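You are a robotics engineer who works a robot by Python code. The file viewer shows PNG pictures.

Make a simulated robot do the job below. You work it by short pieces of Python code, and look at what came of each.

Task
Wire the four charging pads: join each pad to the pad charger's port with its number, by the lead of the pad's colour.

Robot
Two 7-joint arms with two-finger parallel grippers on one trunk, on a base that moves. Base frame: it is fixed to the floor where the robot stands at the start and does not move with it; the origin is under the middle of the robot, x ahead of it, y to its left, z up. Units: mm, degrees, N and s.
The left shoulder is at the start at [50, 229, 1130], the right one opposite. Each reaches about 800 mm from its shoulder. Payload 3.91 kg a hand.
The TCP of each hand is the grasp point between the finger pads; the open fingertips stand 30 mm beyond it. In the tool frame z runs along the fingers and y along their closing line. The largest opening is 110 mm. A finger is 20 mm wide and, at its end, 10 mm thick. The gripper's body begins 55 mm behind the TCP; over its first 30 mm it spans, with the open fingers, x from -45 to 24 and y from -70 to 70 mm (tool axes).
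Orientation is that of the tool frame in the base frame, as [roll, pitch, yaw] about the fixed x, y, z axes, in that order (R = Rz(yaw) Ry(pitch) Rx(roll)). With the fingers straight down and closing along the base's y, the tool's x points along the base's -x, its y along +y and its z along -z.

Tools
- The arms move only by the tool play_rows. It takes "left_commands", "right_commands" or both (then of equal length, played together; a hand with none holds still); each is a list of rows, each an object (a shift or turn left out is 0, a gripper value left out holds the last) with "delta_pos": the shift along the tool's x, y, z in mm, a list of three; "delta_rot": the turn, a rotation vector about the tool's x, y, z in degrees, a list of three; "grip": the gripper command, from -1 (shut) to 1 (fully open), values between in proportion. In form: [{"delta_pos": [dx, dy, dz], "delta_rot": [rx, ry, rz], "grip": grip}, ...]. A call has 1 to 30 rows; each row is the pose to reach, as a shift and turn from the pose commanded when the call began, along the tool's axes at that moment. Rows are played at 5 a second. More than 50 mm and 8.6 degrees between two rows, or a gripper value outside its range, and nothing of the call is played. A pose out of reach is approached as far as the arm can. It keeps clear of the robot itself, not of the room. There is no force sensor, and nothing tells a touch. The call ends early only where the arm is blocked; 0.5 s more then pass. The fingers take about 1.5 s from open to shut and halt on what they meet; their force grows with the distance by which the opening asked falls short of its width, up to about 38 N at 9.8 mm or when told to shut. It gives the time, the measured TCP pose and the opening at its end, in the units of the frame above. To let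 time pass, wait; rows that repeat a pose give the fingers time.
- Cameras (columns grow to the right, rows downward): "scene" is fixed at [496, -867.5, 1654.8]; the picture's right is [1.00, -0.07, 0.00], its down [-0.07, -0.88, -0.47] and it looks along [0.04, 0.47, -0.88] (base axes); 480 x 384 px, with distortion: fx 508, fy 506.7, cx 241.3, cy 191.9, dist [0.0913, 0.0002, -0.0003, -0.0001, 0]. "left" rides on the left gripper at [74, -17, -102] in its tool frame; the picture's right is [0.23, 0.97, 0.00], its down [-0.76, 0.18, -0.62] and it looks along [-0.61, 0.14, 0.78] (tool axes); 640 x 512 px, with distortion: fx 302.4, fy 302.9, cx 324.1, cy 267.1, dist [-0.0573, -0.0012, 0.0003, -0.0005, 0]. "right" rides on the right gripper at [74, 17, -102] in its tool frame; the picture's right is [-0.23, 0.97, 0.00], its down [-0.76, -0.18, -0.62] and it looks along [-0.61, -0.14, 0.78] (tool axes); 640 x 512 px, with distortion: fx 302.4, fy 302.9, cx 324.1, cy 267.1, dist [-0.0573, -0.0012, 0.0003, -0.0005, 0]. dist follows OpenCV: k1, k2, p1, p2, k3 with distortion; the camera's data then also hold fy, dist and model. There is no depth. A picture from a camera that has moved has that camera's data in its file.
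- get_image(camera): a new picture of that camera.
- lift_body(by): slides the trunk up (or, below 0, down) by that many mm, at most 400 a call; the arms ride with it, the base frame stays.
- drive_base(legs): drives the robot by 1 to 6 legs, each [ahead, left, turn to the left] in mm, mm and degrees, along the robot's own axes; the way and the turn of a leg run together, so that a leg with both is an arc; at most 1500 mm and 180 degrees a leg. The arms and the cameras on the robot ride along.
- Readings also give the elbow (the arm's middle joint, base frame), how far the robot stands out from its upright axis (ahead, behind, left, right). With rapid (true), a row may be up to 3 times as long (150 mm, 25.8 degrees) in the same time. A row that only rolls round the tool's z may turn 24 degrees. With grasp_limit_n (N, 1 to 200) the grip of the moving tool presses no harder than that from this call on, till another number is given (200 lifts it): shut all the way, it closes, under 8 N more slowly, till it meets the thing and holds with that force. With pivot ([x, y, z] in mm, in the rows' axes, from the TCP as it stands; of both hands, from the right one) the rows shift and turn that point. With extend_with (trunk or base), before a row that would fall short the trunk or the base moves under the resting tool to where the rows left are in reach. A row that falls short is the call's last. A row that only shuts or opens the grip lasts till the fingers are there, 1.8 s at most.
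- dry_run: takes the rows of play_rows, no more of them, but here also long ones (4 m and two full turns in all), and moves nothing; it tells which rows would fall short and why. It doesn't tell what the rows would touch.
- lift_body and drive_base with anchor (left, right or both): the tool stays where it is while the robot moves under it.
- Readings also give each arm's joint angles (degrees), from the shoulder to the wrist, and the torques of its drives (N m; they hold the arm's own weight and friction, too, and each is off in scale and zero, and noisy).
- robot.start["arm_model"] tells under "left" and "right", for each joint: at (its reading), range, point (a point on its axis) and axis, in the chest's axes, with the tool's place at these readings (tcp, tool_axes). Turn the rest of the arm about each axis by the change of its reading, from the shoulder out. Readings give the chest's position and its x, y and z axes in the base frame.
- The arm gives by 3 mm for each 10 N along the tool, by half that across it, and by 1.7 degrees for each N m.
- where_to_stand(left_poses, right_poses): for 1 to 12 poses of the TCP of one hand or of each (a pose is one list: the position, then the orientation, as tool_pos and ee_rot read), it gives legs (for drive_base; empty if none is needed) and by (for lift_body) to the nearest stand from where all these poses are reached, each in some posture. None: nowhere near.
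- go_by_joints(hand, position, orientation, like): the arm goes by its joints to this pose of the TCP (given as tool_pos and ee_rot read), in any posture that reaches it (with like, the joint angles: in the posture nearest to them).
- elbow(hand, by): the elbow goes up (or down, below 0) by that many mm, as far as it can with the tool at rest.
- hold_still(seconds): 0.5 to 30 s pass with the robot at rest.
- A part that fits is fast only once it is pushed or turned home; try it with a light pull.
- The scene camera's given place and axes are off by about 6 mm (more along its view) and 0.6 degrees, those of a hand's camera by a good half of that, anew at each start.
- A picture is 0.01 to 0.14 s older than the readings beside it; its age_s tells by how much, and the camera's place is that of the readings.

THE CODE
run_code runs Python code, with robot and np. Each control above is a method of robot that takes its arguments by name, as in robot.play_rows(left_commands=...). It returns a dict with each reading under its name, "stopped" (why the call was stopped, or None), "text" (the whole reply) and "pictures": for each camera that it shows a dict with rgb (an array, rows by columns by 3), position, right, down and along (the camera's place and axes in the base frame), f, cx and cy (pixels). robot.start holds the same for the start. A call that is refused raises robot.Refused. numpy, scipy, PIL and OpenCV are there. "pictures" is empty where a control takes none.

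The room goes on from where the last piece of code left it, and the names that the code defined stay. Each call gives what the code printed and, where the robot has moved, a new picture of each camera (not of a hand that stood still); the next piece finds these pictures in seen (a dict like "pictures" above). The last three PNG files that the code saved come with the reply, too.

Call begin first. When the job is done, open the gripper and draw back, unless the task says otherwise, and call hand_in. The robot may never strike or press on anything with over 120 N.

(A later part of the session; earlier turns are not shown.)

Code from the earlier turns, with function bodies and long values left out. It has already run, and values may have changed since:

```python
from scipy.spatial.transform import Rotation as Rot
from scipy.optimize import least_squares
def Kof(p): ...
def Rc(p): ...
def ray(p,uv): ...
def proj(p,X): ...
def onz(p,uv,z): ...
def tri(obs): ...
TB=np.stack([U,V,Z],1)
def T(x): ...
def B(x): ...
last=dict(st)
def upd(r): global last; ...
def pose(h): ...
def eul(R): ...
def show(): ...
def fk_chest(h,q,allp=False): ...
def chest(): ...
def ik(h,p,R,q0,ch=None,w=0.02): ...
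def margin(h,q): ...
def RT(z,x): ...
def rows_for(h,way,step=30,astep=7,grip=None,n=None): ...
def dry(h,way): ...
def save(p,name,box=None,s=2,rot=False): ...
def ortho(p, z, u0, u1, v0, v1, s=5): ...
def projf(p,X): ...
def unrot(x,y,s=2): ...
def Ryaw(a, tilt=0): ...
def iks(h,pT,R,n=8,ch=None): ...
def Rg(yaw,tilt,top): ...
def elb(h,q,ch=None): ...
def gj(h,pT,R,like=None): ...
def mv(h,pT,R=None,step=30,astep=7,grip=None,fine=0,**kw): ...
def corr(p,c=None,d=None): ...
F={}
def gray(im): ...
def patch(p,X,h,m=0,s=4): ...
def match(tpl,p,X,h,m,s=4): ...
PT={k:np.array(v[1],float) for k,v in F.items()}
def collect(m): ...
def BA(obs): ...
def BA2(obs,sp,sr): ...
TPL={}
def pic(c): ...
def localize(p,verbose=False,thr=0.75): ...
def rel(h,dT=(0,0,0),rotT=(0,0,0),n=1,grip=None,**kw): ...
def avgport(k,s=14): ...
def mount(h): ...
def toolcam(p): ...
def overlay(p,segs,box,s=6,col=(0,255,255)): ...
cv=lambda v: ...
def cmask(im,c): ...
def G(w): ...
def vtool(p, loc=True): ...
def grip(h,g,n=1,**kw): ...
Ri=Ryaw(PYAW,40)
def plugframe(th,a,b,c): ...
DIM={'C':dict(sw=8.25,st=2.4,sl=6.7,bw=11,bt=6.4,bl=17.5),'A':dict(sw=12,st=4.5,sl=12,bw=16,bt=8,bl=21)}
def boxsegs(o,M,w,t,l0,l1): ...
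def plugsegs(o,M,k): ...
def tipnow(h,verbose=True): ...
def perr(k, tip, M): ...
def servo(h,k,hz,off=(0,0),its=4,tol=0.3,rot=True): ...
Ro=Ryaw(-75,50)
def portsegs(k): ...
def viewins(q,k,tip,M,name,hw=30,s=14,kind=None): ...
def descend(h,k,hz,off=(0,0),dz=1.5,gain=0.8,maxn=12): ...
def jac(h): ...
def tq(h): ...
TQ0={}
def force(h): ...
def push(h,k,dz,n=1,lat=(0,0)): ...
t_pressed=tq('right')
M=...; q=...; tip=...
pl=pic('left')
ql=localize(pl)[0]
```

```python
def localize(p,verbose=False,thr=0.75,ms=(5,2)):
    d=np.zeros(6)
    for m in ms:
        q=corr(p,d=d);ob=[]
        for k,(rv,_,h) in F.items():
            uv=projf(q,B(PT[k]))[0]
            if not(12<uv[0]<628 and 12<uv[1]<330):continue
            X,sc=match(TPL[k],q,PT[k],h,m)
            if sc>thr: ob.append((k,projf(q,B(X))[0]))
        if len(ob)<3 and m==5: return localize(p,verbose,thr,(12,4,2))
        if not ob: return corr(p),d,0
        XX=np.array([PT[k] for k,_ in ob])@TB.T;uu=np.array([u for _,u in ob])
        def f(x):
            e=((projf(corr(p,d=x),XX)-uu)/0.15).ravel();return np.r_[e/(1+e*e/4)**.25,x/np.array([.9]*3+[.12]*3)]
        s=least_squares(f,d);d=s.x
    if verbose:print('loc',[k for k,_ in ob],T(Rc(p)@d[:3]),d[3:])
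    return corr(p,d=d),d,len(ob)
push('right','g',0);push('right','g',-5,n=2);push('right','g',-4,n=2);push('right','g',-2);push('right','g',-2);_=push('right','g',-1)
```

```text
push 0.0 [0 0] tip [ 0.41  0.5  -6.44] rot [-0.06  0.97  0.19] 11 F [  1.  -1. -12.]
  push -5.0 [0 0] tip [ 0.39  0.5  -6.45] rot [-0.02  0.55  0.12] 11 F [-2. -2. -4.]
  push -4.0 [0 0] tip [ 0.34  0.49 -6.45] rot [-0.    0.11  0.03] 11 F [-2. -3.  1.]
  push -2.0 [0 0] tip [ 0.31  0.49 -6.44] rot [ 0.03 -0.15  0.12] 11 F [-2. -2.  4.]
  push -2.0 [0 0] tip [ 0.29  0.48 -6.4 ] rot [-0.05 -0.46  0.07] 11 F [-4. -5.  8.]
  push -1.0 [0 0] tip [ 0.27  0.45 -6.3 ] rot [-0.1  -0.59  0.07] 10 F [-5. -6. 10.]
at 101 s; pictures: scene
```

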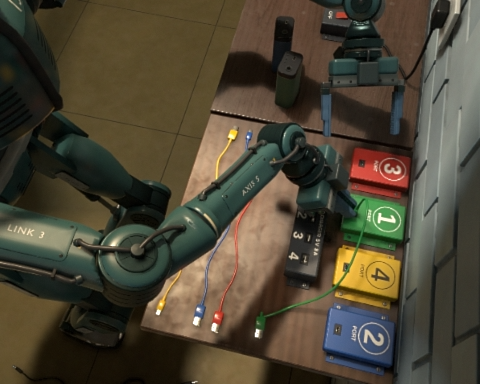

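```python
push('right','g',12,n=3);push('right','g',-6.5,n=2)
grip('right',G(26),2)
rel('right',(-35,0,30),n=4)
p=pic('right');pl=pic('left')
save(p,'a.png',box=(220,60,420,260),s=4,rot=True);save(pl,'b.png',box=(210,80,410,280),s=4,rot=True)
```

```text
push 12.0 [0 0] tip [ 0.38  0.44 -6.27] rot [0.24 0.62 0.16] 11 F [  3.   1. -11.]
  push -6.5 [0 0] tip [ 0.36  0.44 -6.36] rot [0.22 0.25 0.  ] 11 F [ 3. -0. -1.]
at 105 s; pictures: scene, right, a.png, b.png
```

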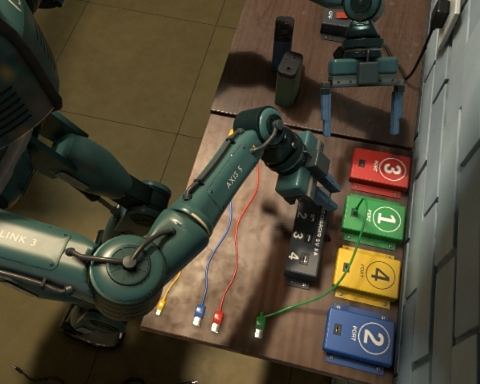

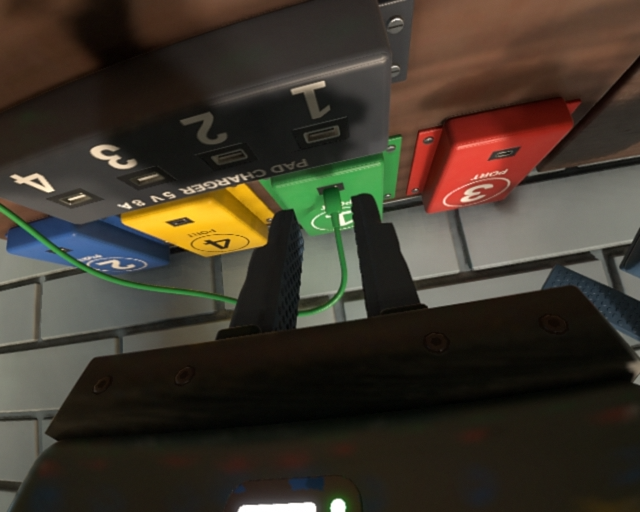

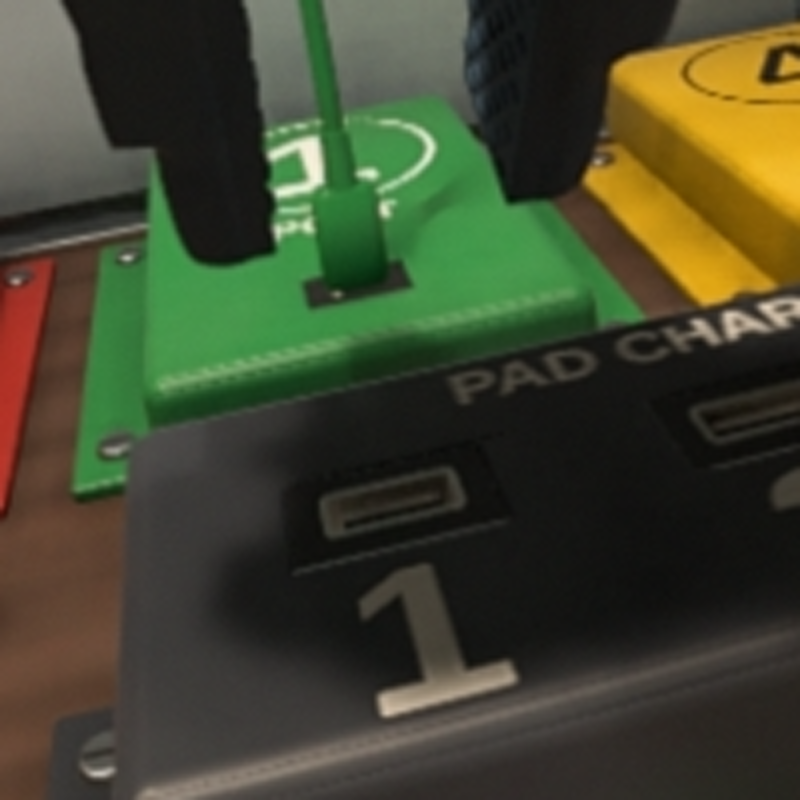

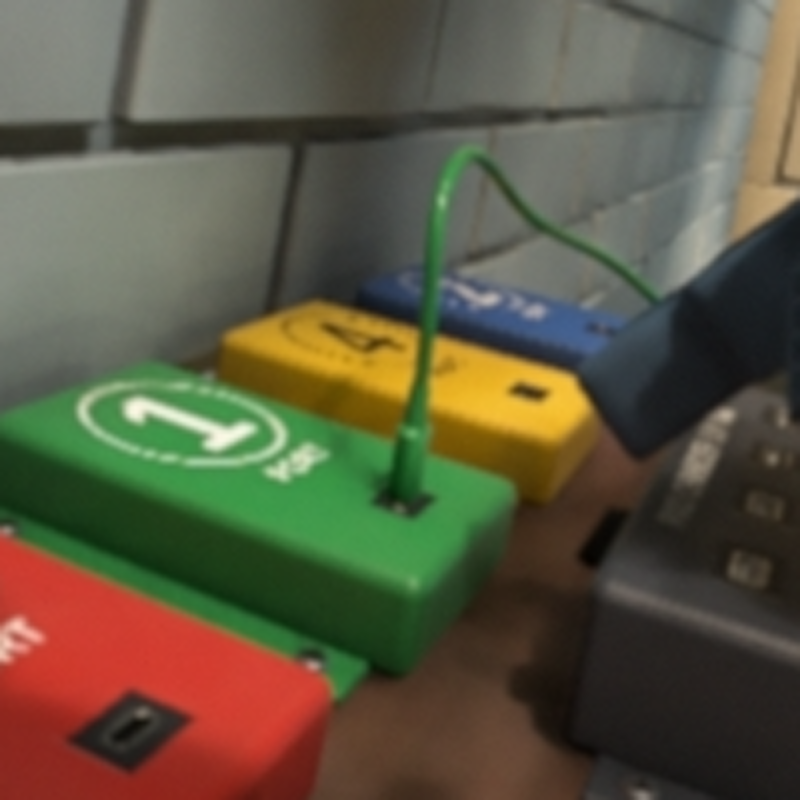

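```python
mv('left',[800,-70,1010],Ro);mv('left',[640,-90,1040],Ryaw(-90,55))
mv('right',[700,-250,970],Ri)
Rv=Ryaw(90,0)
print(dry('right',[([690,-440,980],Rv),([712,-480,830],Rv),([690,-420,950],Ryaw(90,30)),([690,-330,950],Ryaw(90,68))]))
mv('right',[690,-450,980],Rv)
mv('right',[712,-470,890],Rv,grip=G(34));show()
p=pic('right');tp,R,q=vtool(p);print(tp,localize(p,True)[2])
save(ortho(q,806,680,745,-510,-430,12),'a.png',s=1)
```

```text
every row is in reach
left T [ 643.28  -90.84 1040.3 ] z [ 0.01 -0.82 -0.57] x [-0.    0.57 -0.82] w 109.9 q [69.6, 63.2, -60.5, 103.8, 127.7, -68.9, -55.9] elb [ 396.13  226.58 1083.9 ]
right T [ 710.02 -467.6   890.7 ] z [-0.  0. -1.] x [-0. -1. -0.] w 33.5 q [86.0, 39.6, -93.1, 89.0, 87.1, -84.3, -40.0] elb [ 502.89 -683.12 1109.1 ]
base [106.5, -322.8, -17.3] chest [ 200.36 -275.09 1129.9 ] t 113.8
loc ['bP'] [-0.55  1.5   0.24] [-0.08  0.09 -0.05]
[ 708.01 -467.53  889.98] 1
at 114 s; pictures: scene, right, left, a.png
```

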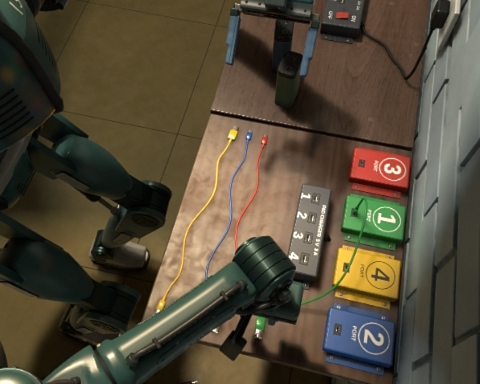

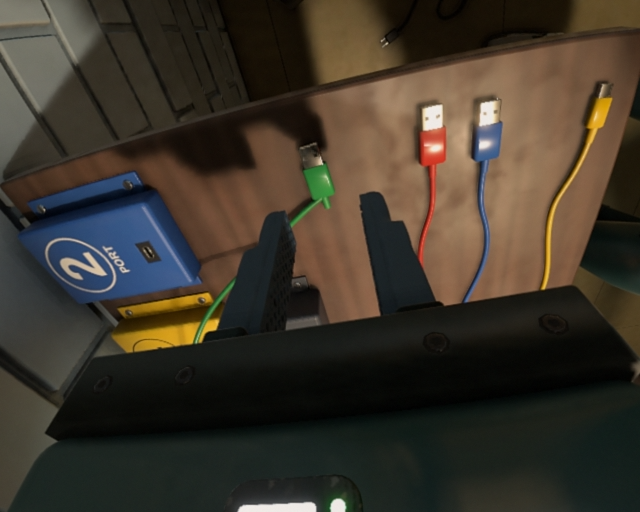

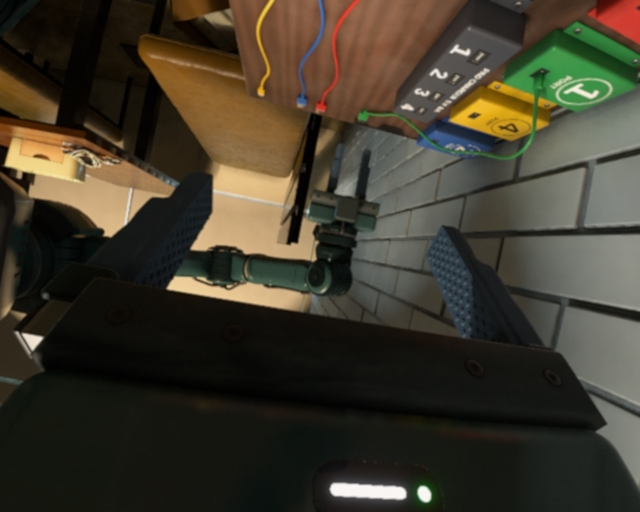

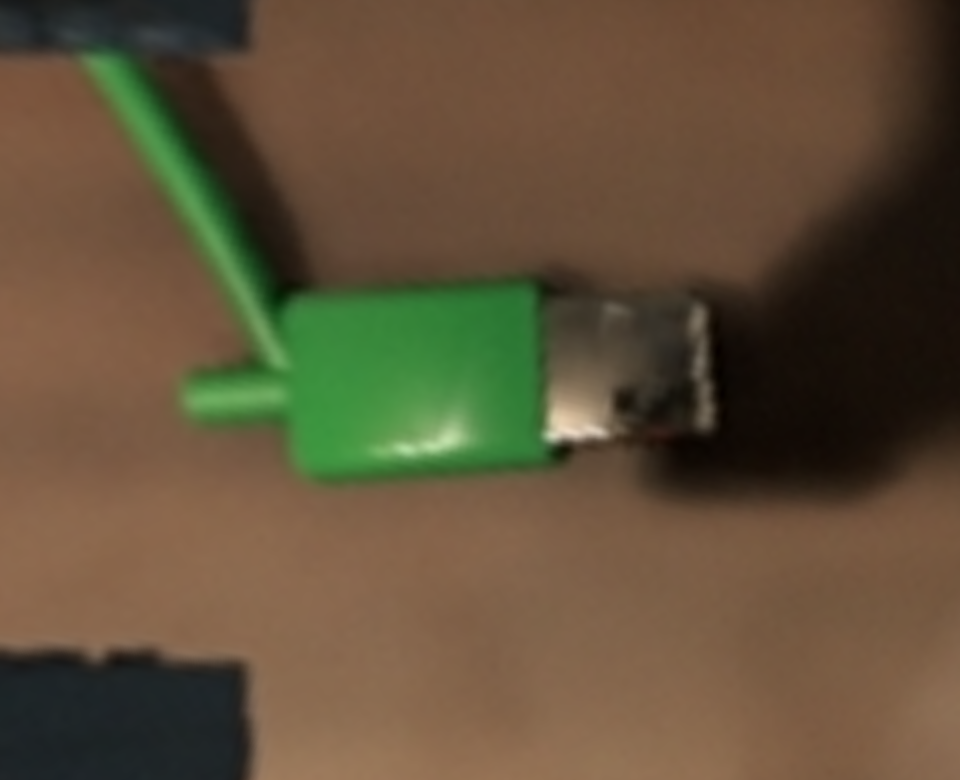

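```python
def goto_v(h,tgt,Rt,tp,R,n=None):
    d=np.array(tgt,float)-tp;rv=T(np.degrees(Rot.from_matrix(Rt@R.T).as_rotvec()))
    return rel(h,d,rv,n=n or max(1,int(np.ceil(np.linalg.norm(d)/15)),int(np.ceil(np.linalg.norm(rv)/6))))
Rv=Ryaw(93.4,0)
goto_v('right',[714.4,-488.5,845],Rv,tp,R)
p=pic('right');tp,R,q=vtool(p);print(tp,T(pose('right')[0]),T(R[:,0]))
save(ortho(q,806,680,745,-510,-430,12),'a.png',s=1)
```

```text
[ 714.06 -489.65  844.76] [ 716.42 -490.75  845.  ] [ 0.06 -1.   -0.  ]
at 115 s; pictures: scene, right, a.png
```

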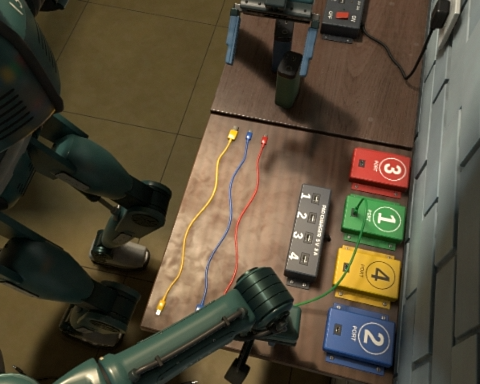

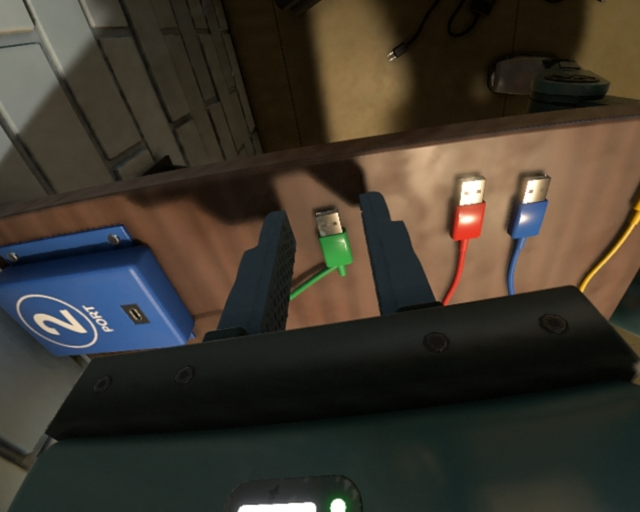

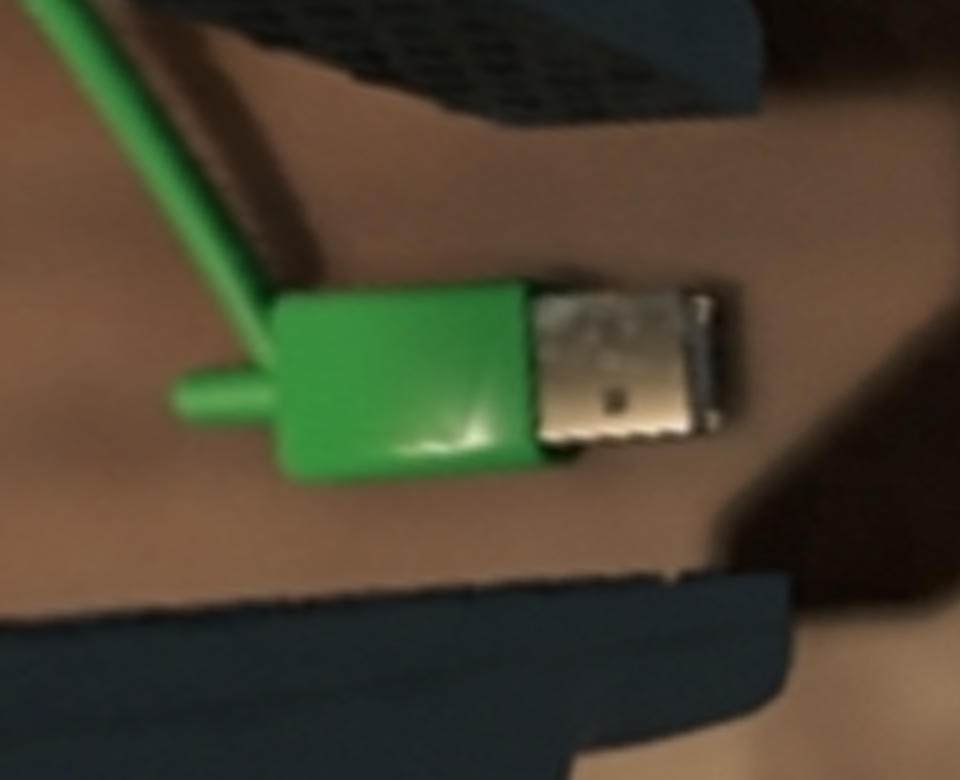

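```python
goto_v('right',[714.6,-487.9,832.8],R,tp,R,n=3)
p=pic('right');tp,R,q=vtool(p);print(tp,T(pose('right')[0]));a=p
grip('right',G(17));grip('right',-1,3);print(last['right_width'])
p=pic('right');tp,R,q=vtool(p);print(tp)
rel('right',(0,5,40),n=4);b=pic('right');print(last['right_width'])
save(np.hstack([x['rgb'][180:310,270:400] for x in(a,p,b)]),'a.png',s=4)
```

```text
[ 716.23 -487.72  829.69] [ 718.14 -487.58  831.3 ]
11.1
[ 716.21 -487.63  829.69]
11.1
at 119 s; pictures: scene, right, a.png
```

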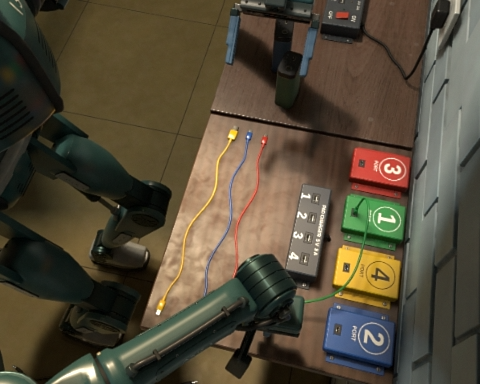

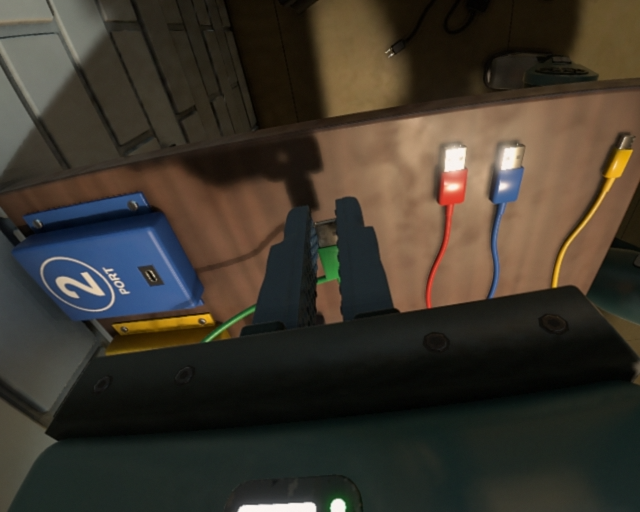

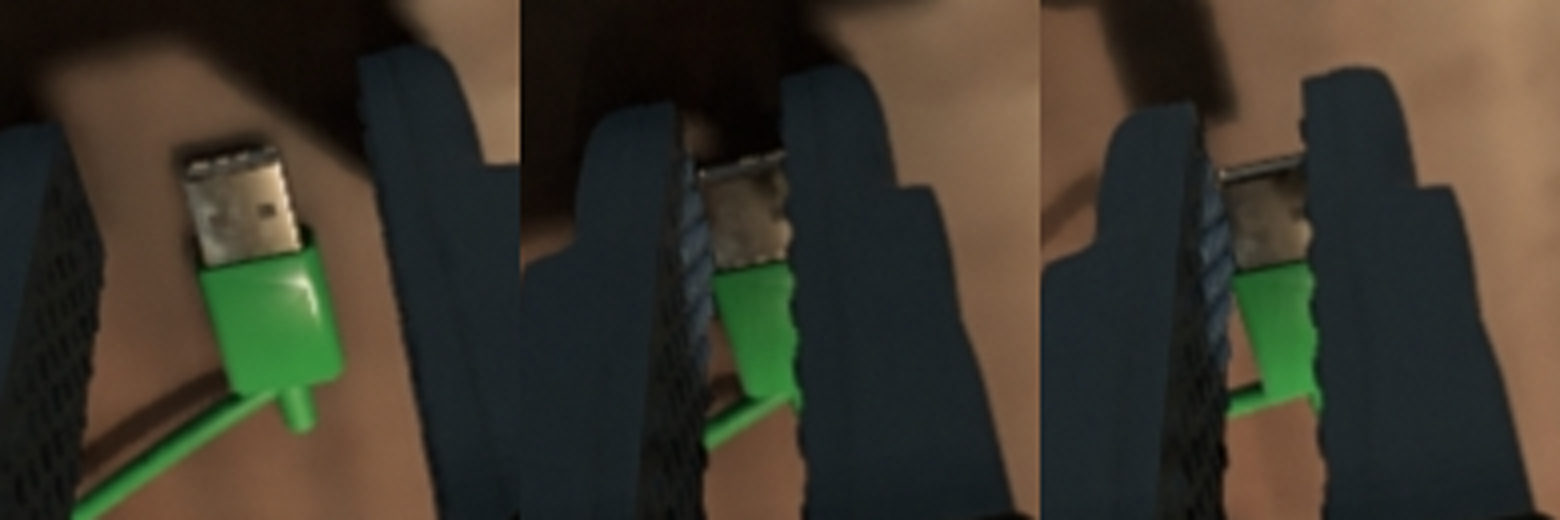

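```python
hA=b
mv('right',[690,-450,940],Ryaw(90,20),step=20)
Rh1=Ryaw(90,65)
mv('right',[670,-330,940],Rh1,step=20,astep=5);show()
pl=pic('left');p=pic('right')
```

```text
left T [ 643.41  -90.91 1040.1 ] z [ 0.01 -0.82 -0.57] x [-0.    0.57 -0.82] w 109.9 q [69.6, 63.2, -60.6, 103.8, 127.8, -68.9, -56.0] elb [ 396.13  226.58 1083.9 ]
right T [ 669.67 -331.11  938.5 ] z [ 0.01  0.91 -0.42] x [ 0.01 -0.42 -0.91] w 11.1 q [61.3, 46.6, -71.0, 97.6, 125.6, -47.4, -65.3] elb [ 454.83 -713.16 1023.3 ]
base [106.5, -322.8, -17.3] chest [ 200.48 -275.16 1130.1 ] t 122.5
at 122 s; pictures: scene, right
```

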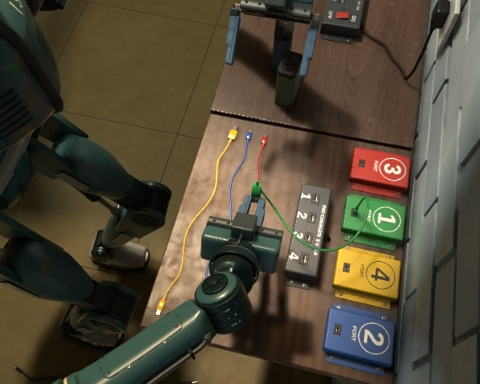

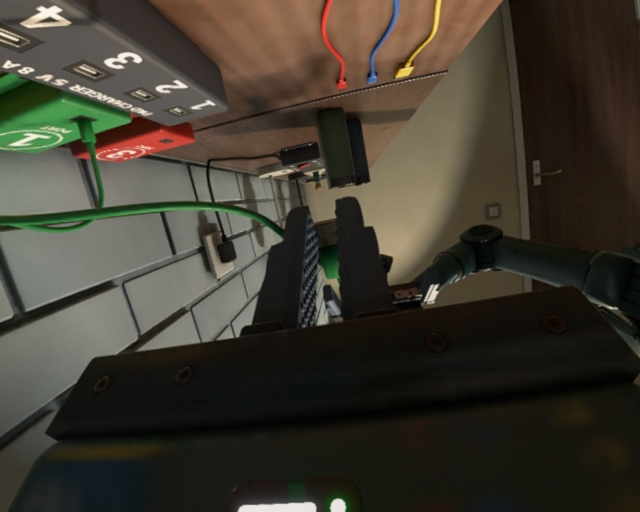

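```python
Rh2=Ryaw(-90,65)
mv('left',[670,-220,975],Rh2,grip=G(40));show()
pl=pic('left')
save(pl,'a.png',box=(170,110,470,330),s=4,rot=True)
sc=pic('scene');save(sc,'b.png',box=(200,130,400,290),s=6)
```

```text
left T [ 668.64 -221.39  974.3 ] z [-0.   -0.91 -0.42] x [ 0.    0.42 -0.91] w 39.6 q [61.3, 44.9, -65.0, 99.0, 121.3, -51.6, -57.8] elb [ 453.04  162.28 1029.2 ]
right T [ 669.19 -330.95  938.9 ] z [ 0.    0.91 -0.42] x [ 0.01 -0.42 -0.91] w 11.1 q [61.2, 46.6, -71.1, 97.6, 125.5, -47.4, -65.2] elb [ 453.63 -712.7  1029.4 ]
base [106.5, -322.8, -17.3] chest [ 200.65 -274.69 1131.1 ] t 123.9
at 124 s; pictures: scene, left, a.png, b.png
```

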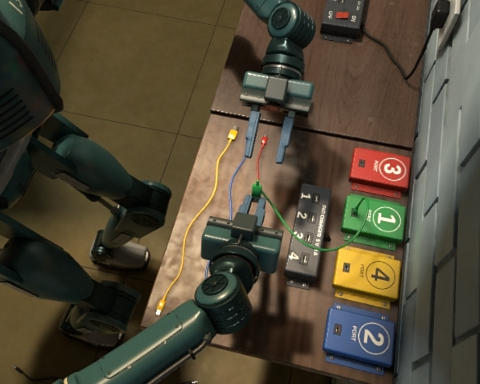

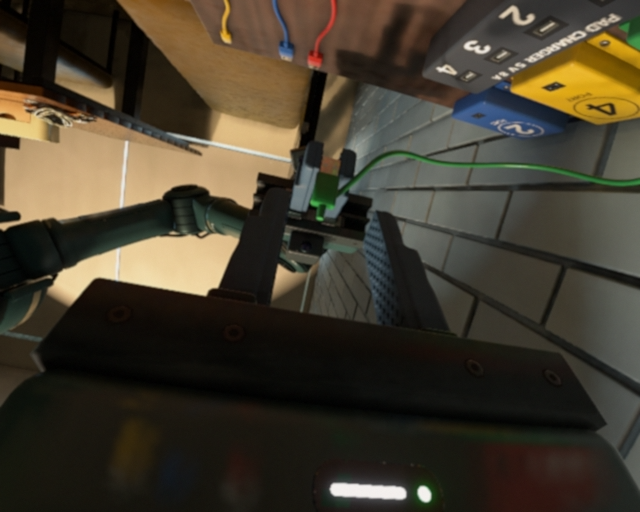

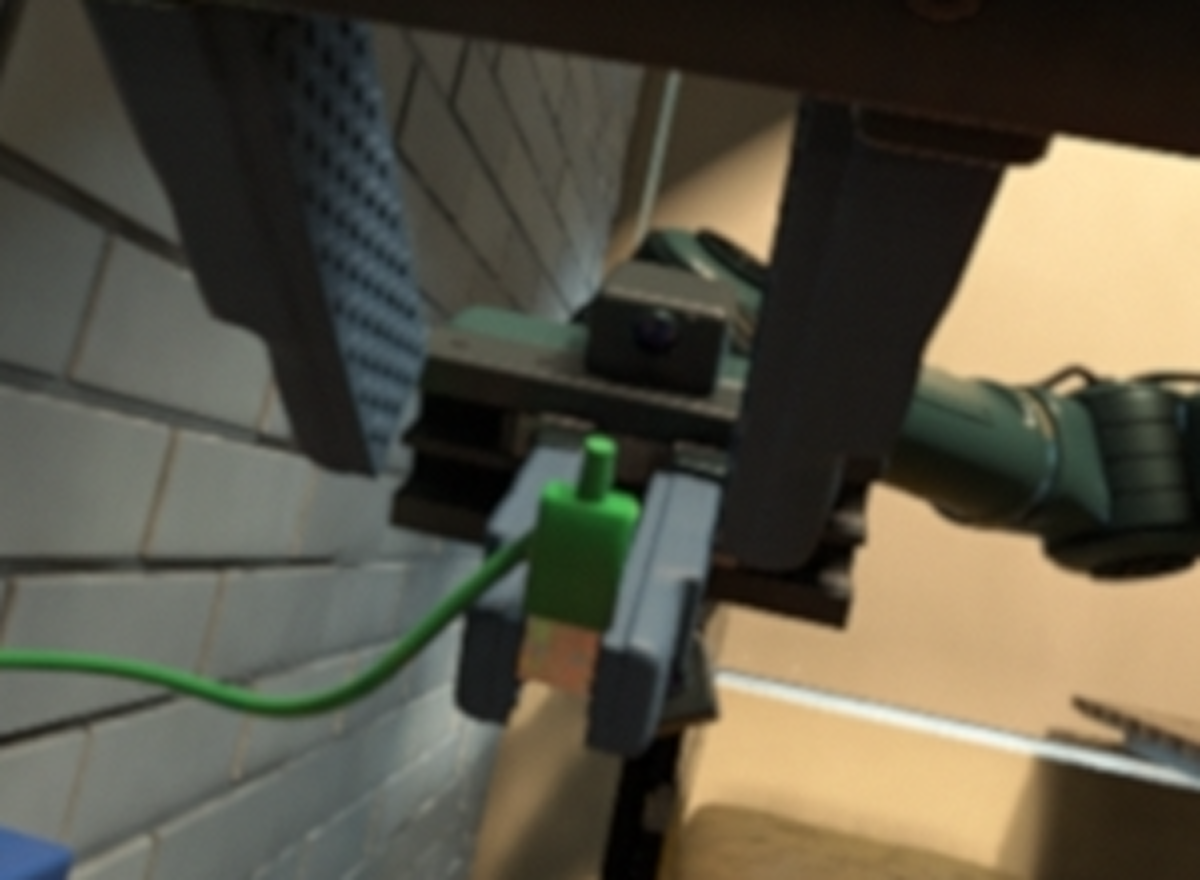

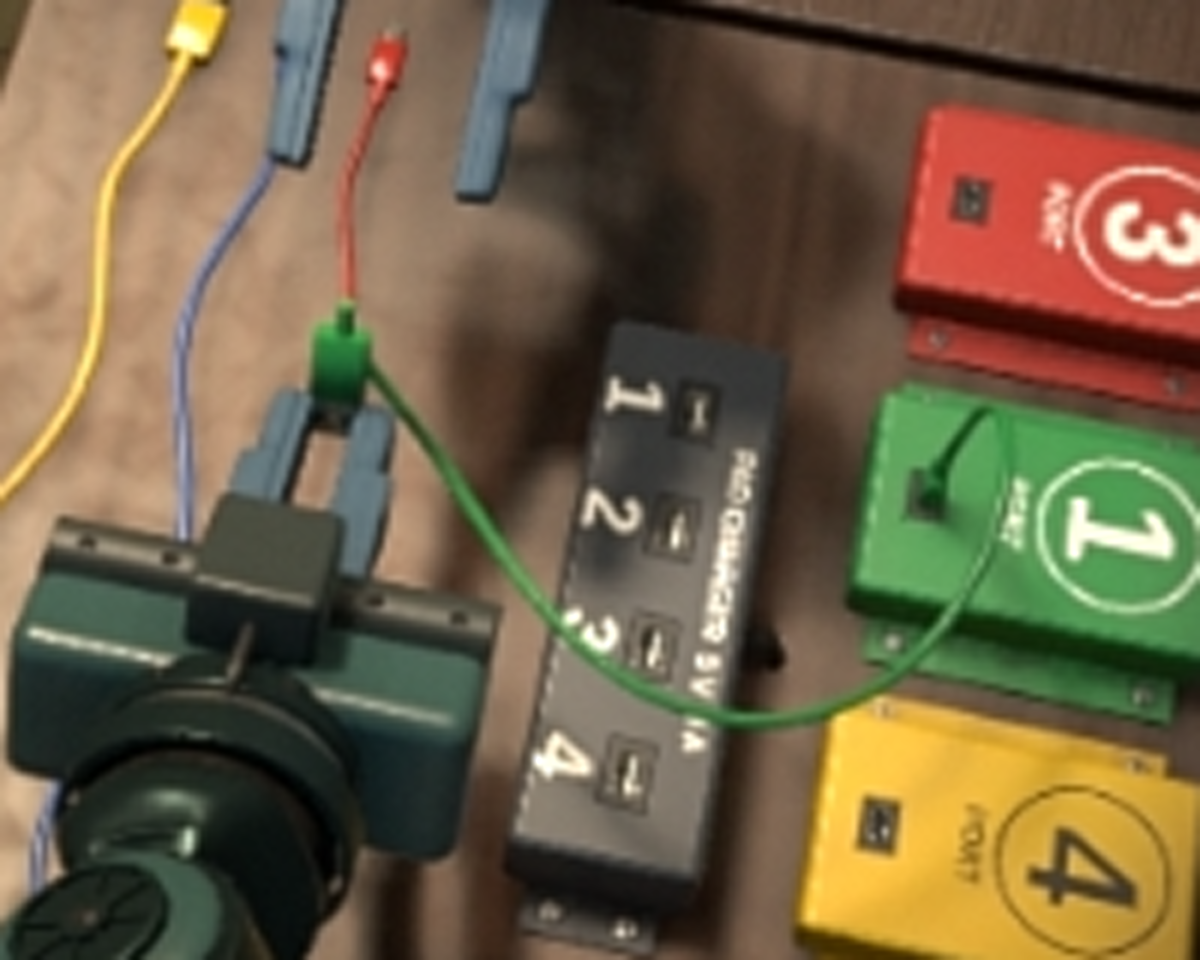

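```python
DIM['A']=dict(sw=12,st=4.5,sl=12.2,bw=15.6,bt=8,bl=21.5)
shM=np.array([[0,1,0],[0,0,-1],[1,0,0]],float).T   # w,n,p in the shell-holding hand
sho=np.array([0.6,0,26.0])
pr=pic('right');tpr,Rr_,qr=vtool(pr);tpl,Rl_,ql=vtool(pl)
print(localize(pr,True)[2],localize(pl,True)[2],tpr,tpl)
o=B(tpr)+Rr_@sho;Mw=Rr_@shM
def viewplug(q,o,Mw,kind,hw=36,s=11,extra=[]):
    c=projf(q,o-Mw[:,2]*(16 if kind=='A' else 12))[0].astype(int)
    box=(max(c[0]-hw,0),max(c[1]-hw,0),max(c[0]-hw,0)+2*hw,max(c[1]-hw,0)+2*hw)
    im=overlay(q,plugsegs(o,Mw,kind)+extra,box,s)
    return np.ascontiguousarray(im[::-1,::-1]) if q['down'][2]>0 else im
save(np.hstack([viewplug(ql,o,Mw,'A'),viewplug(toolcam(hA),sho,shM,'A',44,9)]),'a.png',s=1)
print(T(o),TB.T@Mw)
```

```text
loc ['d1', 'd2', 'd3', 'd4', 'PAD', '5V', 'gP'] [0.4  0.78 2.34] [ 0.07 -0.1  -0.19]
loc ['d2', 'd3', 'd4', 'PAD', '5V', '8A', 'yP', 'yD'] [ 1.43 -1.42  1.48] [ 0.13 -0.17 -0.1 ]
7 8 [ 668.47 -329.64  940.46] [ 668.08 -223.41  974.19]
[ 668.56 -306.35  928.89] [[-1.   -0.    0.01]
 [-0.   -0.91 -0.42]
 [-0.01  0.42 -0.91]]
at 124 s; pictures: a.png
```

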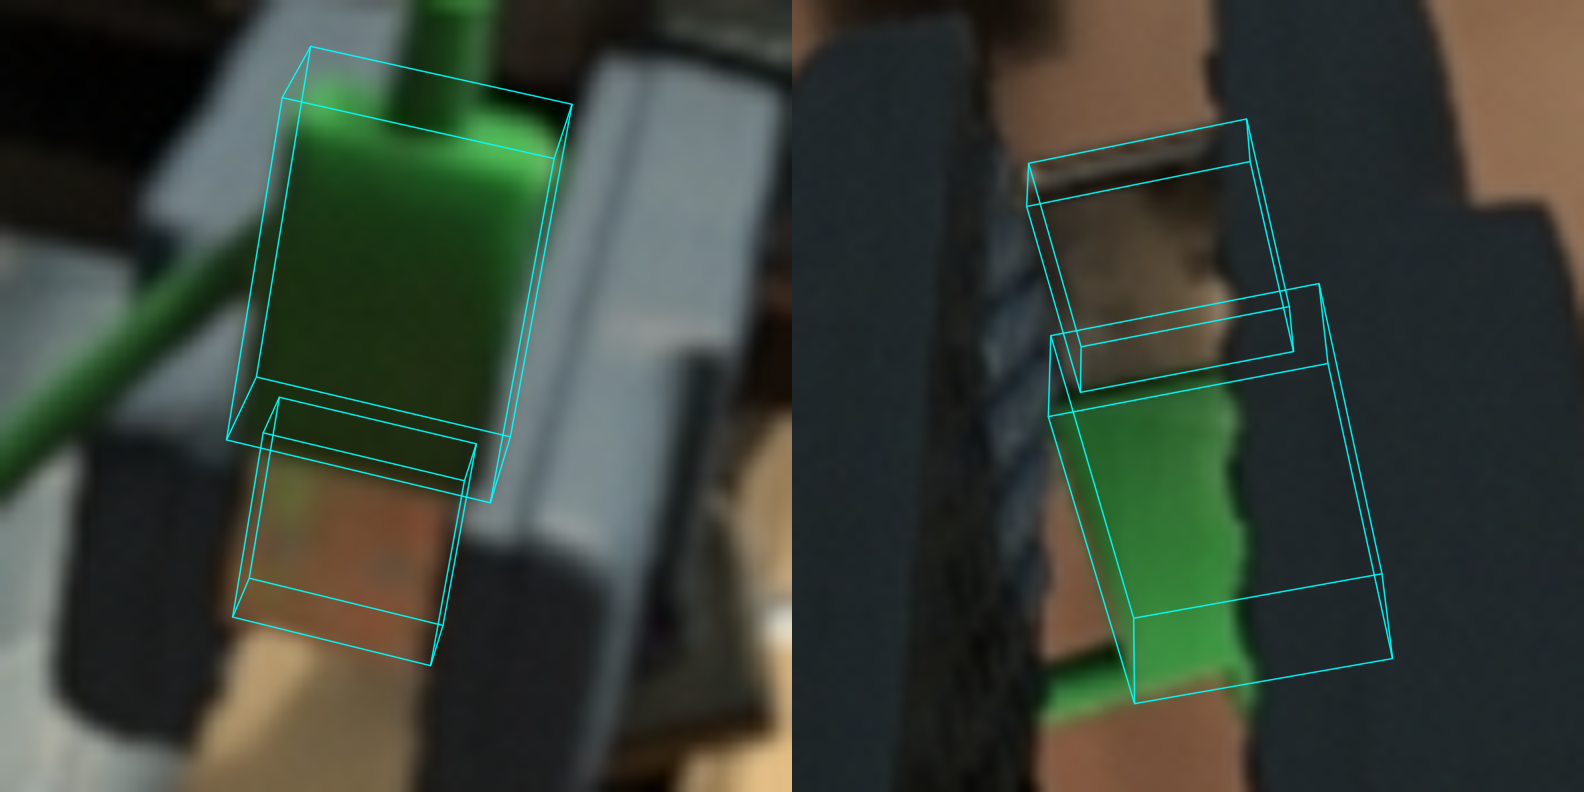

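```python
mv('right',[665,-320,900],Ryaw(100,65),step=15,astep=5)
o2,M2=plugframe(40,43.5,-18,0)
def handtarget(h1,back=0):
    pr=pic(h1);tpr,R1,qr=vtool(pr);o=B(tpr)+R1@sho;Mw=R1@shM
    R2=Mw@np.diag([-1,-1,1])@M2.T
    return T(o-R2@o2-R2[:,2]*back),R2,o,Mw,qr
t2,R2,o,Mw,qr=handtarget('right',28);print(t2,T(R2[:,2]))
mv('left',t2,R2,grip=G(22),step=20);show()
pl=pic('left');tpl,Rl_,ql=vtool(pl);t2,R2,o,Mw,qr=handtarget('right',28);print(tpl-t2,localize(pl)[2],localize(pic('right'))[2])
save(viewplug(ql,o,Mw,'A',55,8),'a.png',s=1)
```

```text
[ 649.1  -235.03  933.7 ] [ 0.16 -0.89 -0.42]
left T [ 647.5  -233.44  934.3 ] z [ 0.15 -0.89 -0.42] x [-0.08  0.41 -0.91] w 21.5 q [57.1, 48.3, -70.7, 108.7, 107.9, -34.8, -44.7] elb [ 437.4   174.21 1016.1 ]
right T [ 665.77 -318.5   900.4 ] z [-0.16  0.89 -0.42] x [ 0.07 -0.42 -0.91] w 11.1 q [58.0, 39.6, -70.3, 87.5, 128.2, -57.7, -76.5] elb [ 470.   -683.27 1003.5 ]
base [106.5, -322.8, -17.3] chest [ 200.87 -274.72 1131.1 ] t 126.0
[-1.43 -1.75  0.55] 5 2
at 126 s; pictures: scene, right, left, a.png
```

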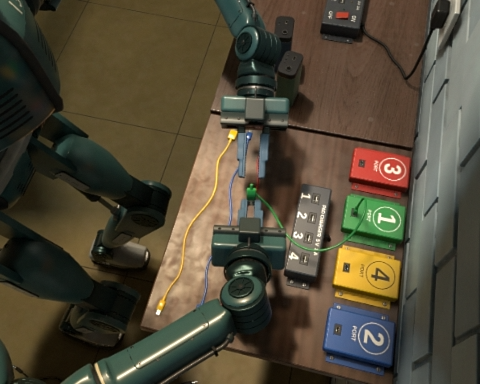

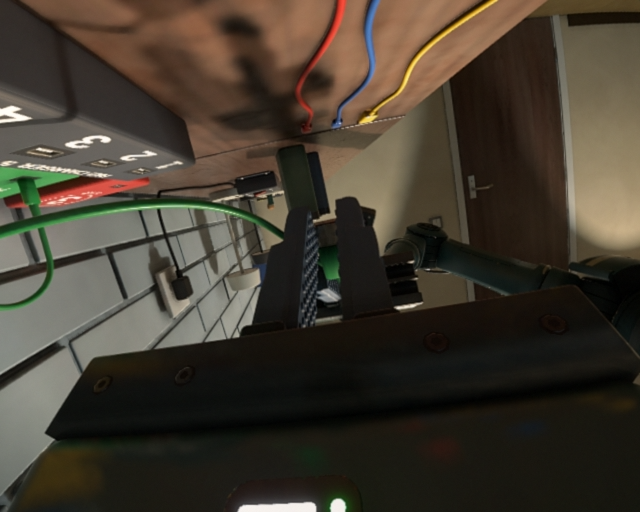

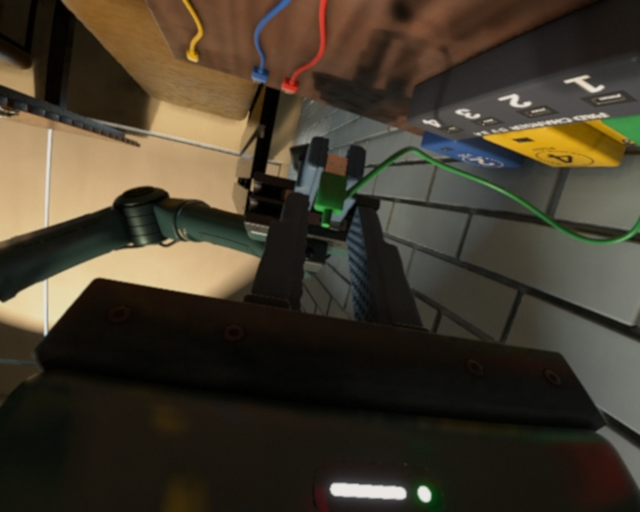

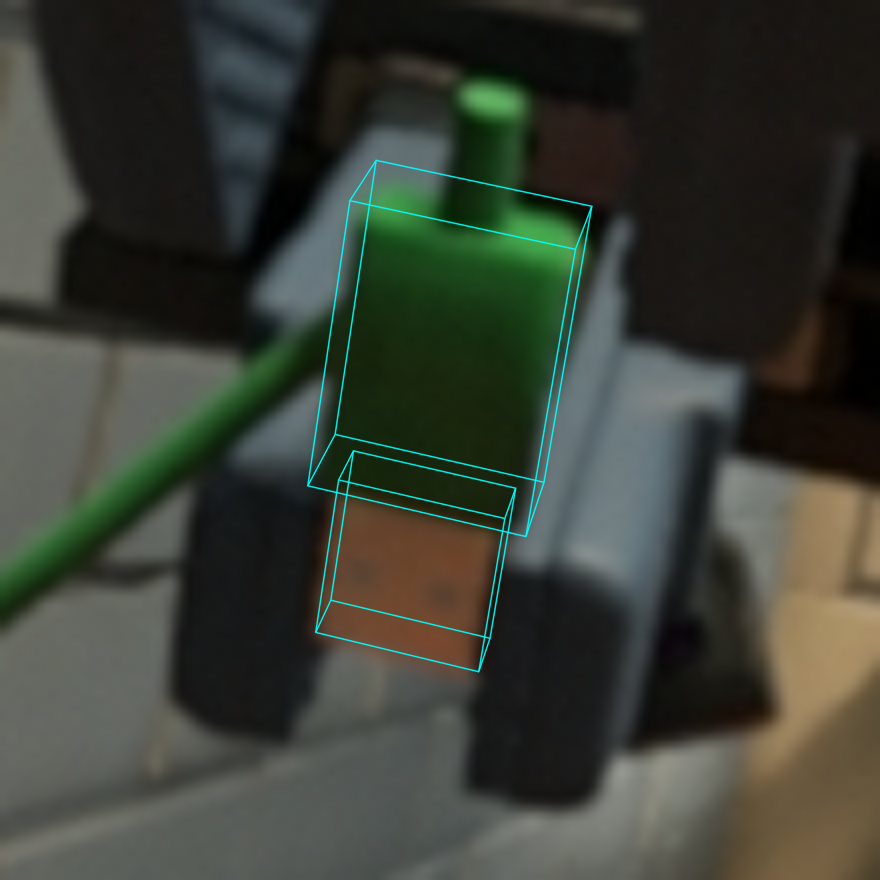

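```python
t2,R2,o,Mw,qr=handtarget('right',12)
goto_v('left',t2,R2,tpl,Rl_,n=3)
pl=pic('left');tpl,Rl_,ql=vtool(pl);t2,R2,o,Mw,qr=handtarget('right',0);print(R2.T@B(tpl-t2))
a=viewplug(ql,o,Mw,'A',55,7)
goto_v('left',t2,R2,tpl,Rl_,n=3)
pl=pic('left');tpl,Rl_,ql=vtool(pl);t2,R2,o,Mw,qr=handtarget('right',0);print(R2.T@B(tpl-t2))
save(np.hstack([a,viewplug(toolcam(pl),o2,M2,'A',55,7)[::-1,::-1]]),'a.png',s=1)
sc=pic('scene');save(sc,'b.png',box=(215,150,295,230),s=10)
```

```text
[  0.22  -0.35 -12.25]
[-1.1   1.62  0.64]
at 128 s; pictures: scene, left, a.png, b.png
```

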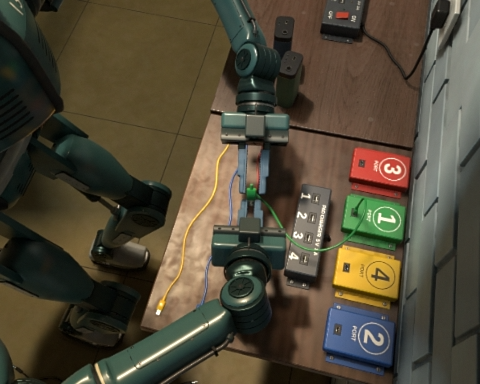

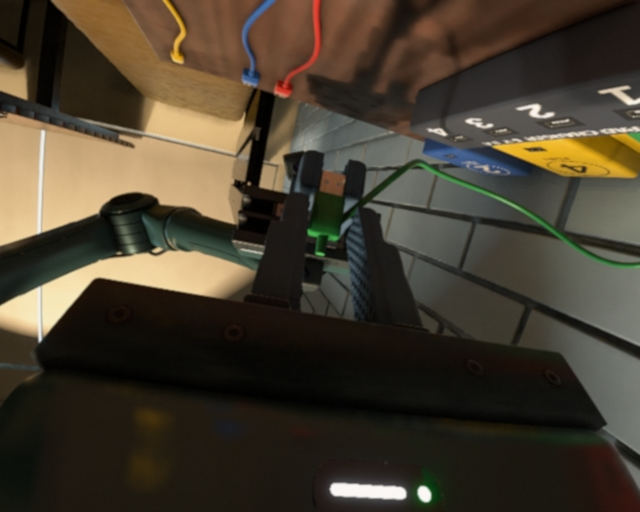

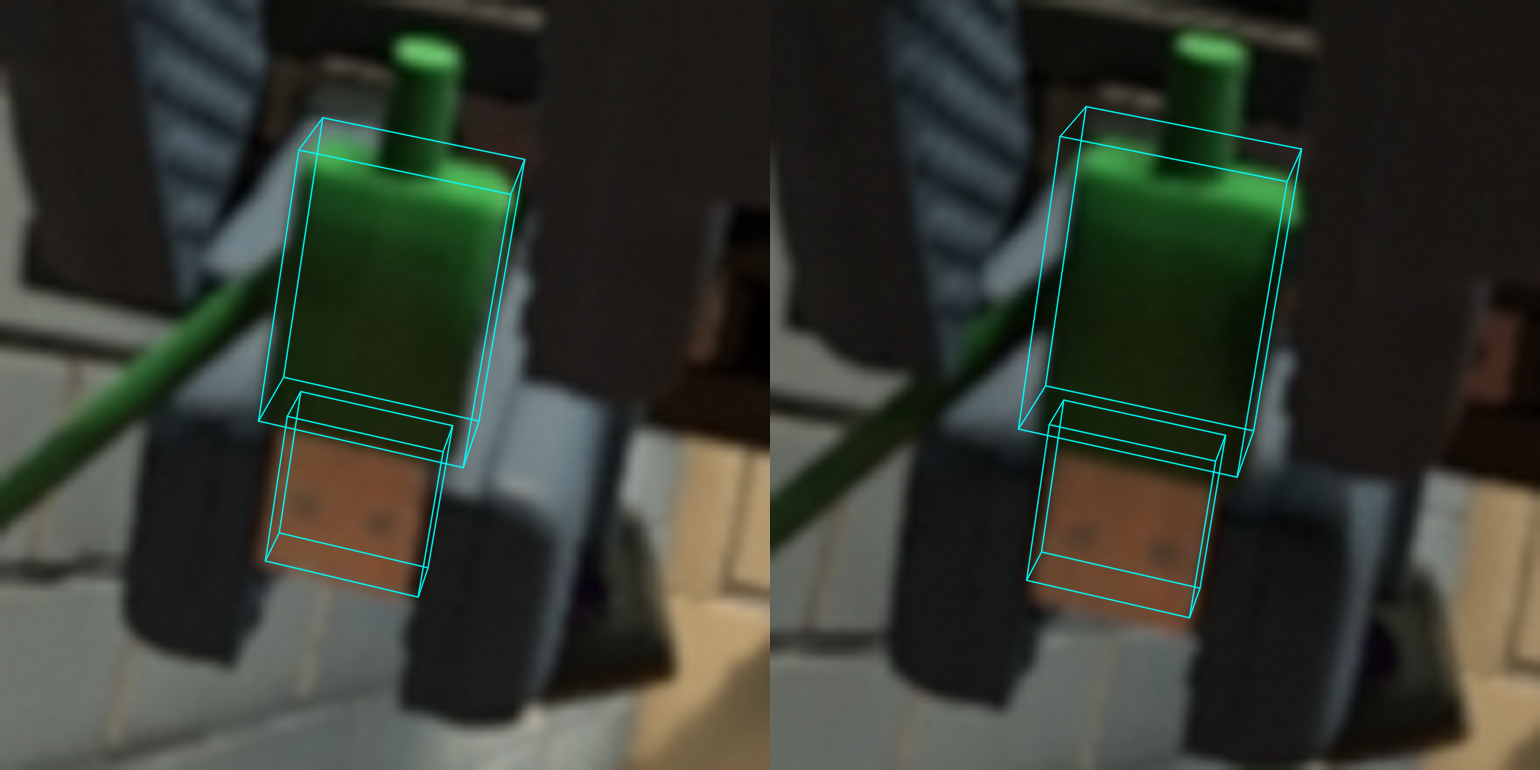

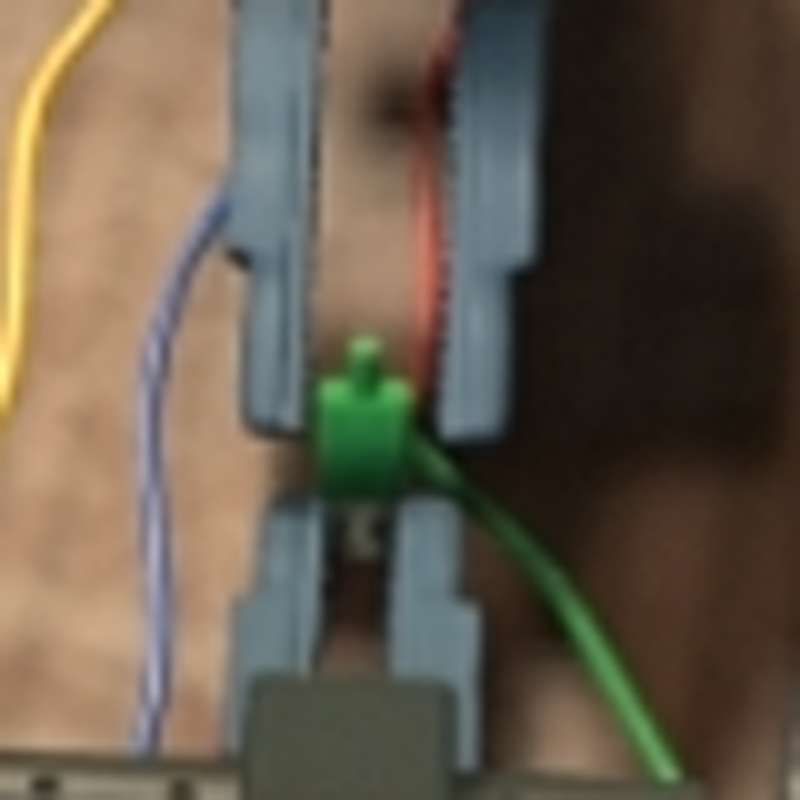

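```python
def relt(h,d,n=1,**kw): return rel(h,T(pose(h)[1]@np.array(d,float)),n=n,**kw)
relt('left',(0.8,-1.3,0))
grip('left',-1,4);print(last['left_width'])
a=pic('left')
grip('right',G(24),3);print(last['left_width'],last['right_width'])
relt('right',(6,0,-40),n=4)
b=pic('left');pr=pic('right')
tpl,Rl_,ql=vtool(b);tpr,Rr_,qr=vtool(pr)
save(np.hstack([viewplug(toolcam(x),o2,M2,'A',50,7)[::-1,::-1] for x in(a,b)]),'a.png',s=1)
save(viewplug(qr,B(tpl)+Rl_@o2,Rl_@M2,'A',50,8),'b.png',s=1)
```

```text
14.3
14.3 24.1
at 132 s; pictures: scene, right, left, a.png, b.png
```

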